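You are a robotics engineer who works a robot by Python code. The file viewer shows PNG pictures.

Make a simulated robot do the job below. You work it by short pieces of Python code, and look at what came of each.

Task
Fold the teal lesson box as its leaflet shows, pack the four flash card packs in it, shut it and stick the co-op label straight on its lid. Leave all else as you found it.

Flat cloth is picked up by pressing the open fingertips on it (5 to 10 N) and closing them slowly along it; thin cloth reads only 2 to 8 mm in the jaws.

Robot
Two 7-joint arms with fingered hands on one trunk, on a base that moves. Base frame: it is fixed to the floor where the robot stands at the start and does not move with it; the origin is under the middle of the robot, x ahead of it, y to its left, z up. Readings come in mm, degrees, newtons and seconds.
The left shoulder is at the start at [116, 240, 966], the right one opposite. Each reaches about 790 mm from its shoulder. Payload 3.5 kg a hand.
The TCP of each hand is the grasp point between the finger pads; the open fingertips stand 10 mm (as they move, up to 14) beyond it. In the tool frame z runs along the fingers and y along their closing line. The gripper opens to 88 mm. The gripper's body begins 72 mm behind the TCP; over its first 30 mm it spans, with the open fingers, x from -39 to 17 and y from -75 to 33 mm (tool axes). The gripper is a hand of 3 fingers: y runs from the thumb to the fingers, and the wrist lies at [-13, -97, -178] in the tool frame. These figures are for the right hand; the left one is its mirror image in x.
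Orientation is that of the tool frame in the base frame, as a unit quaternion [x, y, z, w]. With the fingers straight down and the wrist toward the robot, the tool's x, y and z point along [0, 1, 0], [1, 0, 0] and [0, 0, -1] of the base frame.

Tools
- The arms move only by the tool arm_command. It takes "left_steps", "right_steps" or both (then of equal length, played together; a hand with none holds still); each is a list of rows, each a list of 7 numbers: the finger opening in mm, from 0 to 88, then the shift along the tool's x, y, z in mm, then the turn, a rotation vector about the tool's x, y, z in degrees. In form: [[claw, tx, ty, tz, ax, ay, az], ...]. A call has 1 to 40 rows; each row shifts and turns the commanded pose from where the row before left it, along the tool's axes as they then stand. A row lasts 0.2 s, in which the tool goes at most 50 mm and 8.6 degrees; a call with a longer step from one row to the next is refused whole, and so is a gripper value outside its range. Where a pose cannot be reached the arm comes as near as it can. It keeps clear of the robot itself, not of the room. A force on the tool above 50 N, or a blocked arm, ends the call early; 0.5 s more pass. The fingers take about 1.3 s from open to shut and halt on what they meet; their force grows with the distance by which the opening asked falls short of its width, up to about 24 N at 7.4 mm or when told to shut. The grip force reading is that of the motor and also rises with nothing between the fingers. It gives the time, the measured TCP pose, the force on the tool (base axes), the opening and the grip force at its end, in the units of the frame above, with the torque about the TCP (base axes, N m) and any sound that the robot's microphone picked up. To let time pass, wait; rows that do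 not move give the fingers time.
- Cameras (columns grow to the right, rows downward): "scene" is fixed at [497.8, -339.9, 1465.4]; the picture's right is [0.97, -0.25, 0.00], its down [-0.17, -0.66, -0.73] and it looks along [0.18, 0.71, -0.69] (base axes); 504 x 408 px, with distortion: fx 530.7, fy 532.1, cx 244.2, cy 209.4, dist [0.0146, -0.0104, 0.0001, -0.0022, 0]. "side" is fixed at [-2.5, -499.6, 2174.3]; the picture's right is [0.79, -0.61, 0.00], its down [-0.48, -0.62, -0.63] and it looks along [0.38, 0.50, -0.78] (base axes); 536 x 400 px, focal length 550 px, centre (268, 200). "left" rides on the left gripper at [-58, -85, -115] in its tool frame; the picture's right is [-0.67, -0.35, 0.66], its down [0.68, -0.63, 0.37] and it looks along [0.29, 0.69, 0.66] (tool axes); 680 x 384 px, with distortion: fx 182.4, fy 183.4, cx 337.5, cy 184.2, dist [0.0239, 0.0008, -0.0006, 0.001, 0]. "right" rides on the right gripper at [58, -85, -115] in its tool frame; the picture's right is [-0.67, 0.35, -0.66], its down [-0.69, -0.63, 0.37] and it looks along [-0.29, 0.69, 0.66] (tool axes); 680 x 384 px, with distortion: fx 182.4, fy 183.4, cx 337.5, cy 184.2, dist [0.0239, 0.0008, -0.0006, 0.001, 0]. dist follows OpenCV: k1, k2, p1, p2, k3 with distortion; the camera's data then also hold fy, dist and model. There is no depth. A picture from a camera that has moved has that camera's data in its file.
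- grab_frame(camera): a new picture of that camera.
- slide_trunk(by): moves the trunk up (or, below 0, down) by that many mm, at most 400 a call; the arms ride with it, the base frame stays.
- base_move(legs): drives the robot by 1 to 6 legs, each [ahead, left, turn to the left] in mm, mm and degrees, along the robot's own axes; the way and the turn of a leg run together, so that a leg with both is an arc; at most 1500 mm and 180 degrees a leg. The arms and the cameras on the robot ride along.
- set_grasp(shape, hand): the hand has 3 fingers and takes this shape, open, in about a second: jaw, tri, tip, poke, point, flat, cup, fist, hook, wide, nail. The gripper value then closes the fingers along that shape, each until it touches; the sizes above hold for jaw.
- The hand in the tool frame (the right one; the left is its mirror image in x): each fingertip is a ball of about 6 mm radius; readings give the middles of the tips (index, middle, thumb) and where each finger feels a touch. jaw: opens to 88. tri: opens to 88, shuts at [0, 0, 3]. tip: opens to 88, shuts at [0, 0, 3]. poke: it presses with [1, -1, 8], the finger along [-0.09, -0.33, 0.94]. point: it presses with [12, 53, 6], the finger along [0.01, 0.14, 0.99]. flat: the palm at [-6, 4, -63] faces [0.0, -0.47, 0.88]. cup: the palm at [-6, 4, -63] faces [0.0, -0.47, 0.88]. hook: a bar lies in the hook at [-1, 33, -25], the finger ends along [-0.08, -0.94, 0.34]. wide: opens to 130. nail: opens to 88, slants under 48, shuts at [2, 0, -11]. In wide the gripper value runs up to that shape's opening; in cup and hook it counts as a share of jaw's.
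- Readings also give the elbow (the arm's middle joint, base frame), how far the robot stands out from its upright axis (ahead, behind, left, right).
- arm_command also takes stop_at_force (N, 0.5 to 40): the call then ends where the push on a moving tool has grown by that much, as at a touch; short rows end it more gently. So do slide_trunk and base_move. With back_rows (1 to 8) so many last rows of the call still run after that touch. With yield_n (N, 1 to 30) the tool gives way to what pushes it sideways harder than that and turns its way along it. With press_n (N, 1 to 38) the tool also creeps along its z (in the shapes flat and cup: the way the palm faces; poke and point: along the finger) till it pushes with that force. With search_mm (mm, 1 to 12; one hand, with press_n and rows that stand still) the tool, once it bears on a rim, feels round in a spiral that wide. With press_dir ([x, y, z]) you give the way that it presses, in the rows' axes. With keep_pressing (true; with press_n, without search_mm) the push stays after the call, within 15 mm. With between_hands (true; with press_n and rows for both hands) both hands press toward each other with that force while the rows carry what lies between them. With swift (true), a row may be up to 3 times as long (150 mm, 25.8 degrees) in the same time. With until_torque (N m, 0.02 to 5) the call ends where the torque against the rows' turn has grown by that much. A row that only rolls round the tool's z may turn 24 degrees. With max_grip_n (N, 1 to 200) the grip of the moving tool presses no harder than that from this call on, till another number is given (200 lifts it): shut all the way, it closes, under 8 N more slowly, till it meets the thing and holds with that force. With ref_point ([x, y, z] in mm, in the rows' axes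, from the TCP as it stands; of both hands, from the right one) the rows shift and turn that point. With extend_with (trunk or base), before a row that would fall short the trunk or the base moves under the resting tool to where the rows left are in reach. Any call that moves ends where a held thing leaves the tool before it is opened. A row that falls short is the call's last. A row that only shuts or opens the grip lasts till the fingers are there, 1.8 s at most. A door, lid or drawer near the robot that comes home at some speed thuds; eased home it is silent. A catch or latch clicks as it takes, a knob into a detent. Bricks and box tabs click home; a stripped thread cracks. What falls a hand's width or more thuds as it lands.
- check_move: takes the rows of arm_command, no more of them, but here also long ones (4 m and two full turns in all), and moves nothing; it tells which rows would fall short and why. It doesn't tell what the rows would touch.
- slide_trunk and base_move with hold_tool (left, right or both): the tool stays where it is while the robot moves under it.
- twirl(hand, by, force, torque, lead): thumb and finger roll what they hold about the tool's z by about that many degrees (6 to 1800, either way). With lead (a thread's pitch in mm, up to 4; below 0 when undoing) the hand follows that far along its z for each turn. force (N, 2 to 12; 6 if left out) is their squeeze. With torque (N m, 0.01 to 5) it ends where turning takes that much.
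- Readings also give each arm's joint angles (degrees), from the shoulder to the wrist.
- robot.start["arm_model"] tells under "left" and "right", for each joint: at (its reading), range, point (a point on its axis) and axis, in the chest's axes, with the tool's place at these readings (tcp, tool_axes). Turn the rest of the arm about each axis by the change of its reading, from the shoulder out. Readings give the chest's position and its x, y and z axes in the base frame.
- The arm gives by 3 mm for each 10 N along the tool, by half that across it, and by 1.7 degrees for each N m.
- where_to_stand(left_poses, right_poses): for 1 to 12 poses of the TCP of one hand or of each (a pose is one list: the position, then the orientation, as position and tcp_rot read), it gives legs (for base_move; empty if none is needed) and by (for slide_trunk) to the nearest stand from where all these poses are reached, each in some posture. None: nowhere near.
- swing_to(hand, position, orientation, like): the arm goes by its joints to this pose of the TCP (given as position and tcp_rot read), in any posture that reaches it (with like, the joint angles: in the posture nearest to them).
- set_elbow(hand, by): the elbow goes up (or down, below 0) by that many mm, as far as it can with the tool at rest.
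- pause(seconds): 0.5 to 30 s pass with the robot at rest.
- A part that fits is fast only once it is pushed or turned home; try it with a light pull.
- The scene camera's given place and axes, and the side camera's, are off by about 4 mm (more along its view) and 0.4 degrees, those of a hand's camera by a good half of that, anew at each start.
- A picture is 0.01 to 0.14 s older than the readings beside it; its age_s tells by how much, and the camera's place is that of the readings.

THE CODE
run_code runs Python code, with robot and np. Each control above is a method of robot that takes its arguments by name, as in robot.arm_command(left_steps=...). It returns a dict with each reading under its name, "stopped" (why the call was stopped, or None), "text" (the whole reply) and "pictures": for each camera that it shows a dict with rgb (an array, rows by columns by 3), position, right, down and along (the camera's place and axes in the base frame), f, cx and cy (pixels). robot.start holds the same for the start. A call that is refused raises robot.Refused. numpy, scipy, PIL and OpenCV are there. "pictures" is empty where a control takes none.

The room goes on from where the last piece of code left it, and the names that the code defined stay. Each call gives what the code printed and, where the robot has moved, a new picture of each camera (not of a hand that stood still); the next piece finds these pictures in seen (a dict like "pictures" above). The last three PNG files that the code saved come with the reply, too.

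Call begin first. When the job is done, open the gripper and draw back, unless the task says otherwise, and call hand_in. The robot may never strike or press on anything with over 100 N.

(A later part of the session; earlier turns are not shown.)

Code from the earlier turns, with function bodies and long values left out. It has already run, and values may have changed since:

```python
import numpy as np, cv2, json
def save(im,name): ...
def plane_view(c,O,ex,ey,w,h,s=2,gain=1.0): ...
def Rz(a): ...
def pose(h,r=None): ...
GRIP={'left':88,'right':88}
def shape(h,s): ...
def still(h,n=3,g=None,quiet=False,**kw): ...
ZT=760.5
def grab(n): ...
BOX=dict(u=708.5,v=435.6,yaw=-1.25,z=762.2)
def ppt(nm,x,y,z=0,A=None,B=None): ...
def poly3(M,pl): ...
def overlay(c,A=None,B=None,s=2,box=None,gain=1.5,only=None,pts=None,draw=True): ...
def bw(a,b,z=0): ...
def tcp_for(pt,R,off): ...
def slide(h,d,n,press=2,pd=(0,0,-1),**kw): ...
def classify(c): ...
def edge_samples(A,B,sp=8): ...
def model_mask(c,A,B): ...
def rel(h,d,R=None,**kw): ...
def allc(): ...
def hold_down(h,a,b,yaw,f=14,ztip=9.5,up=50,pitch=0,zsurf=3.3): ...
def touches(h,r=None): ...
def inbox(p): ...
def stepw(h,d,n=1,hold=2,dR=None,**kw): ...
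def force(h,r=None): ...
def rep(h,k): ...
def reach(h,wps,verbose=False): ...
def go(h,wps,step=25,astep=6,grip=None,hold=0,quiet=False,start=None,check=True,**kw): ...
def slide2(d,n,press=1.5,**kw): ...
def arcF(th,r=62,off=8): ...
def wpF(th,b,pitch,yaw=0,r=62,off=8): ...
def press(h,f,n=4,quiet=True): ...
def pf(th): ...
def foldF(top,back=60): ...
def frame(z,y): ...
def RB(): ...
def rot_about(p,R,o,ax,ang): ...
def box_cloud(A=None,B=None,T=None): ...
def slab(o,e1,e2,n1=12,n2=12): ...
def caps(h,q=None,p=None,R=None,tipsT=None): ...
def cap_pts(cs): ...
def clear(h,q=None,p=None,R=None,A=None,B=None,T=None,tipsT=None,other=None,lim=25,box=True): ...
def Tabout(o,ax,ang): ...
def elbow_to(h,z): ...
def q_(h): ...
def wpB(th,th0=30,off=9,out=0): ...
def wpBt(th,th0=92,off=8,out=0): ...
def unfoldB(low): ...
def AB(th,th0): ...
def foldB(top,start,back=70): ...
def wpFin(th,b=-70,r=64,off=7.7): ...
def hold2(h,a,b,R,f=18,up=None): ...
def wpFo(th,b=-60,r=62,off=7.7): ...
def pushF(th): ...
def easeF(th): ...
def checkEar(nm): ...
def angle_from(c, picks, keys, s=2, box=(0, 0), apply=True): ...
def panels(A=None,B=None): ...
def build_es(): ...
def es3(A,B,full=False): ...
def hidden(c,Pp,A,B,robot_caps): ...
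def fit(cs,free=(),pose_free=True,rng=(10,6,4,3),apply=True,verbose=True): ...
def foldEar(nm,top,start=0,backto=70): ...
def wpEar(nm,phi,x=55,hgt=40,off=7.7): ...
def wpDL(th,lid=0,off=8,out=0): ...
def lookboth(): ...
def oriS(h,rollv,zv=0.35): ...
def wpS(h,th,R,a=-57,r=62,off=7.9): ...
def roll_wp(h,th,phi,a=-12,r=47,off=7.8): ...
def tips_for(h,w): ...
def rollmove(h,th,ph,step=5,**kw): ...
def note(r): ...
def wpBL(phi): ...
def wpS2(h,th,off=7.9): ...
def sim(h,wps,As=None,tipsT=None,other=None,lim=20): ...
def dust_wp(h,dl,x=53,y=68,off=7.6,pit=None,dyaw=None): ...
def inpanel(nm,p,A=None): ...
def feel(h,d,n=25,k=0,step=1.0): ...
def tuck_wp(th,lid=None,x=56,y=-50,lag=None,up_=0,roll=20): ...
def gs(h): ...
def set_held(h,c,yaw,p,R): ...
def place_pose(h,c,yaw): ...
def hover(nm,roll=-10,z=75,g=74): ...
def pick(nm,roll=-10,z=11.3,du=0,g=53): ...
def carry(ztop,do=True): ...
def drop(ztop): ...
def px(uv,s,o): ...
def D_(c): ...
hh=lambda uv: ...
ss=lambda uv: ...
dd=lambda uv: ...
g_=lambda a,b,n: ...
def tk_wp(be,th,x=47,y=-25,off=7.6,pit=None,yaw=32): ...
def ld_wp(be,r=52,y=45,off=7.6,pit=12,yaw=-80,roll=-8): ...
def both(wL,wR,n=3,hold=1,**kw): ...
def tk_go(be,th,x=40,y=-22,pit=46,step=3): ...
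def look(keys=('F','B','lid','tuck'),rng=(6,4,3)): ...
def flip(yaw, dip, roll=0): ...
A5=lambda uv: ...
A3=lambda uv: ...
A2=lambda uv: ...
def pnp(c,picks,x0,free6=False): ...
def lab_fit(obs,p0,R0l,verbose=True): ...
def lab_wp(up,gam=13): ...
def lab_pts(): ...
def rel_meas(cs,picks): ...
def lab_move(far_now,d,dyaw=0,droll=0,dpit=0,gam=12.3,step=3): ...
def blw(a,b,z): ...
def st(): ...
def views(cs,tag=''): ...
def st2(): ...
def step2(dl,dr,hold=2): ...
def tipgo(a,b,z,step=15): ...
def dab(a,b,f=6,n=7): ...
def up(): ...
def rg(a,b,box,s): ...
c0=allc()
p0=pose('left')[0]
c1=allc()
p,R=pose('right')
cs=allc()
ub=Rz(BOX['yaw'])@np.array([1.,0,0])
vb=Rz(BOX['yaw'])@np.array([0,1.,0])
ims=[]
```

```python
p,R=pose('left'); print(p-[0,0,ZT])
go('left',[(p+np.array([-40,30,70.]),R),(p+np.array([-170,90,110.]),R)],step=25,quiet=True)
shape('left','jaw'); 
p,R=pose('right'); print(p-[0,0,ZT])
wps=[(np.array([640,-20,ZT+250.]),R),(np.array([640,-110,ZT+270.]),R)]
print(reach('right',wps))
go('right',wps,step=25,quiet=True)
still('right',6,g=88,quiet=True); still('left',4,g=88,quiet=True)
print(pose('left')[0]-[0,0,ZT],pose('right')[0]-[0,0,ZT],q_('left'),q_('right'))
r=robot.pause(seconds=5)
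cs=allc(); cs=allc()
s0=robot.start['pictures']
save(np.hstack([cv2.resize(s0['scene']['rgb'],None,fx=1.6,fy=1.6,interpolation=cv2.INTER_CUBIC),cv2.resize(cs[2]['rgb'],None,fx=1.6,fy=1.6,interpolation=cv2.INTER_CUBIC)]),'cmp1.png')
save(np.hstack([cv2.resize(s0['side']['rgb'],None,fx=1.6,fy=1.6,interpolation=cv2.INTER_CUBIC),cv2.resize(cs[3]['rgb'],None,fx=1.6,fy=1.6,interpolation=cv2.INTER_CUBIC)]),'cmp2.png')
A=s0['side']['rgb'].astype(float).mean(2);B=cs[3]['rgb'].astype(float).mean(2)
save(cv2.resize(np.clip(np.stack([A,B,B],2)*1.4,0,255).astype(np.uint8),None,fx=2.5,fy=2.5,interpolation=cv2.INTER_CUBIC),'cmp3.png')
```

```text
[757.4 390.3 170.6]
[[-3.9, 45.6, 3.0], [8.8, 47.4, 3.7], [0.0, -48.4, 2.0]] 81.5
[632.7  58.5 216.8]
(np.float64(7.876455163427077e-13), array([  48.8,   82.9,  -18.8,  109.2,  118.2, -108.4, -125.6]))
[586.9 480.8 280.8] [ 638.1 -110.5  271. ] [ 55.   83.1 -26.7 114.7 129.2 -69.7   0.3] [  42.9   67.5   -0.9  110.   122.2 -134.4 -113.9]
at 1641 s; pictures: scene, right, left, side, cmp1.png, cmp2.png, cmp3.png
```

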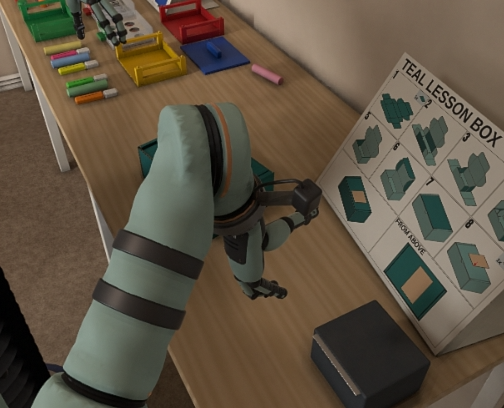

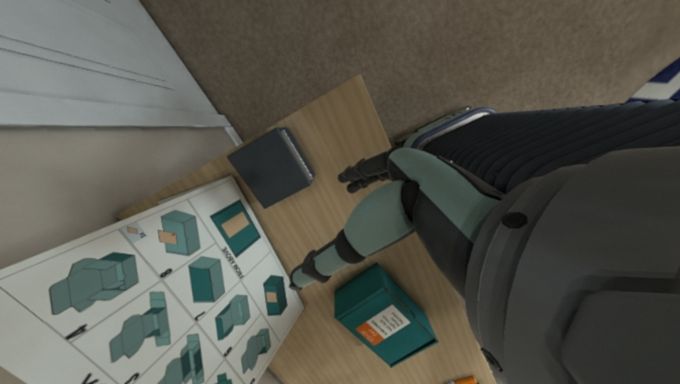

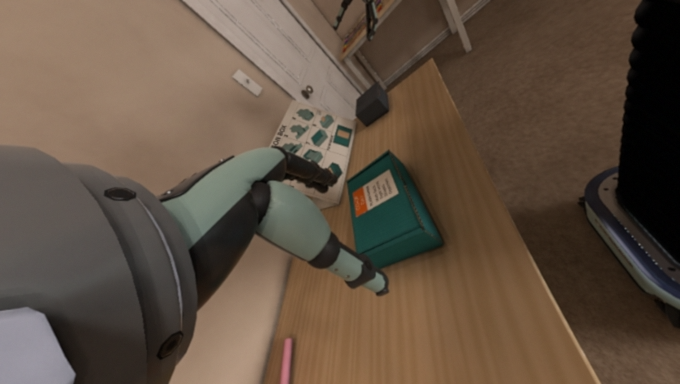

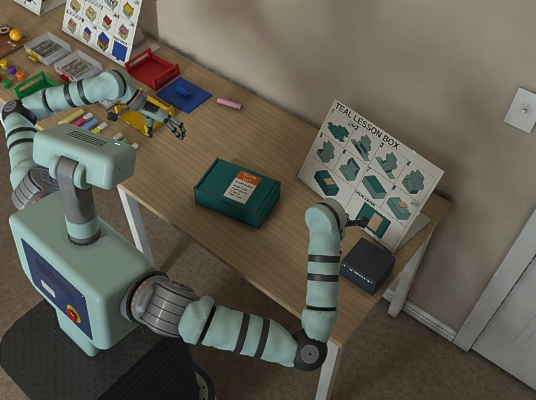

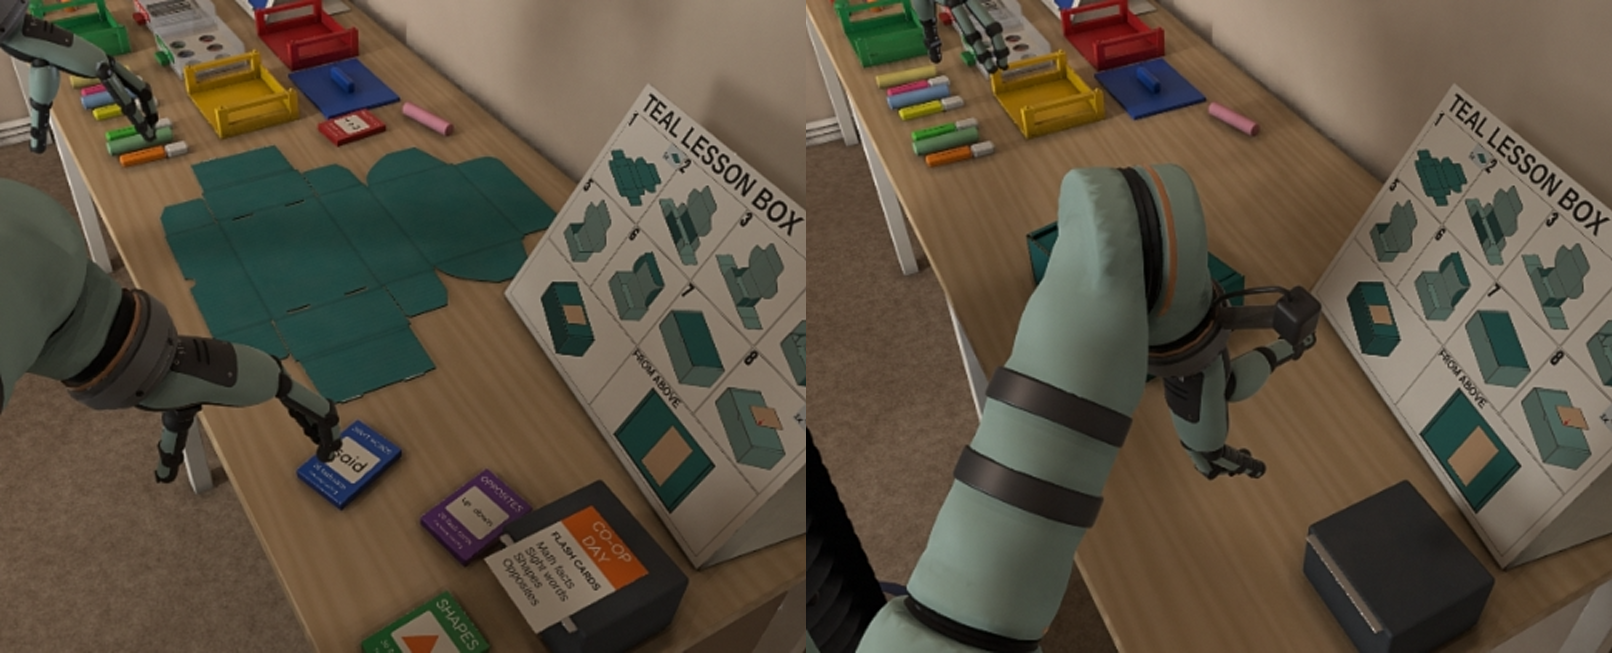

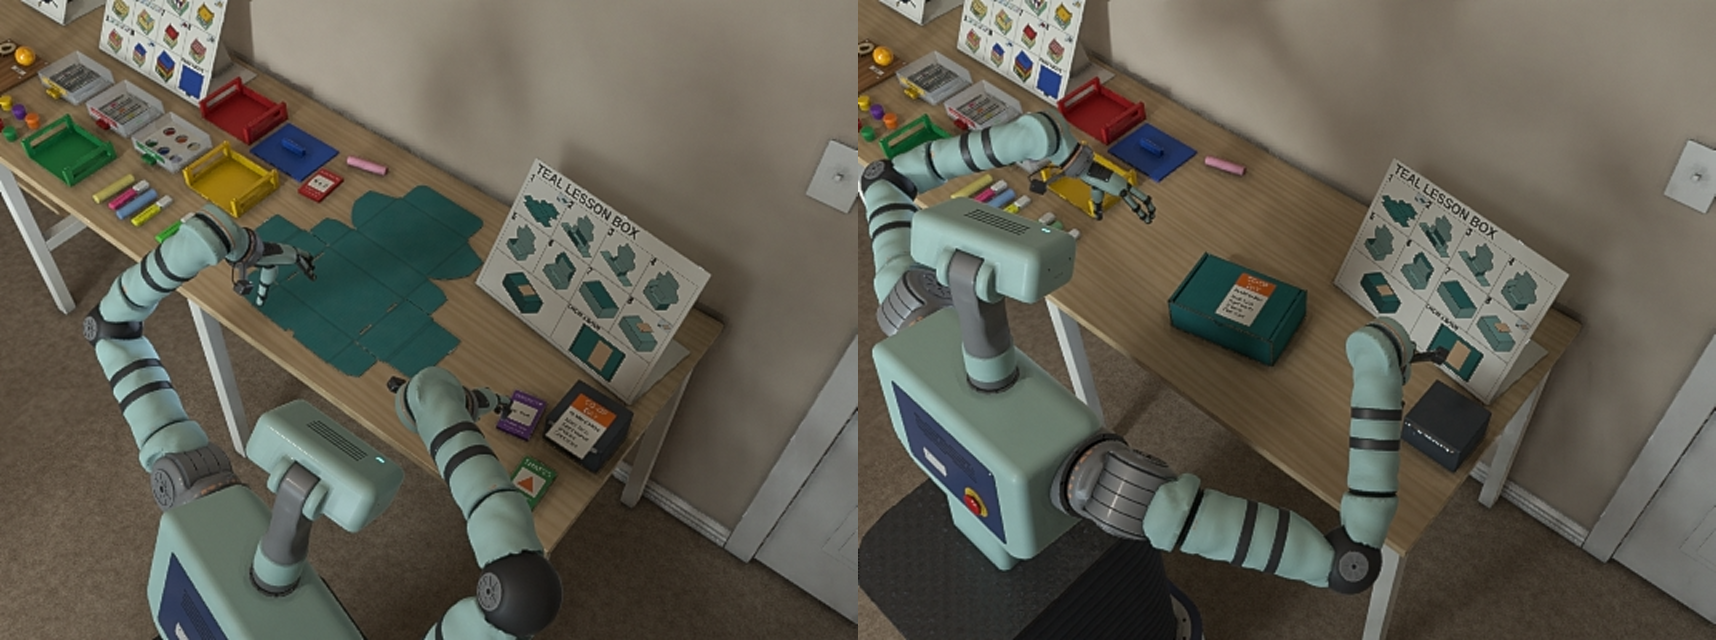

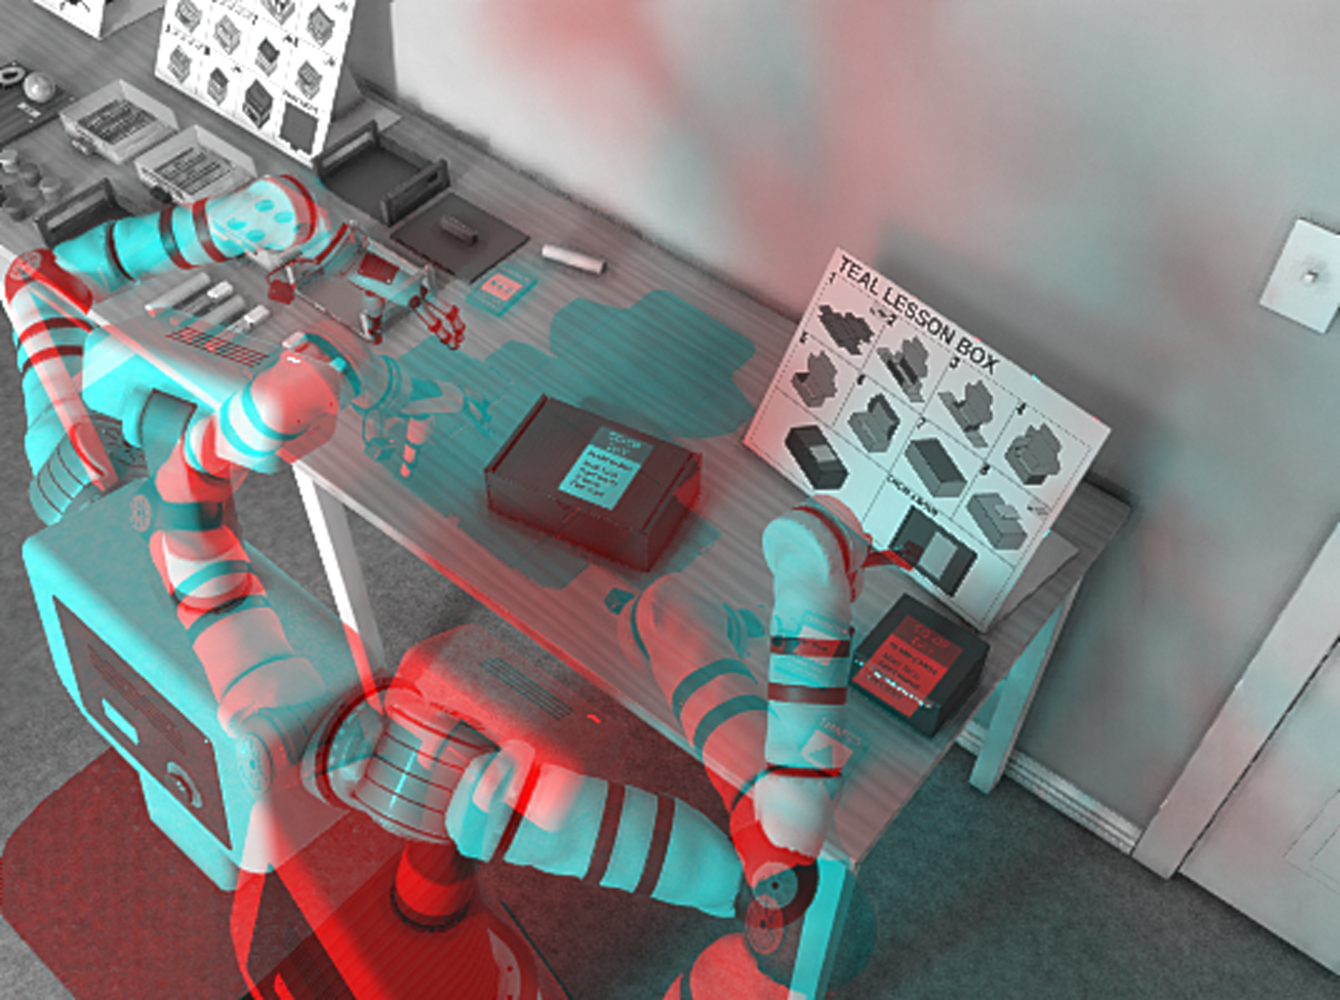

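Request:
hand_in()

```text
Handed in.
```

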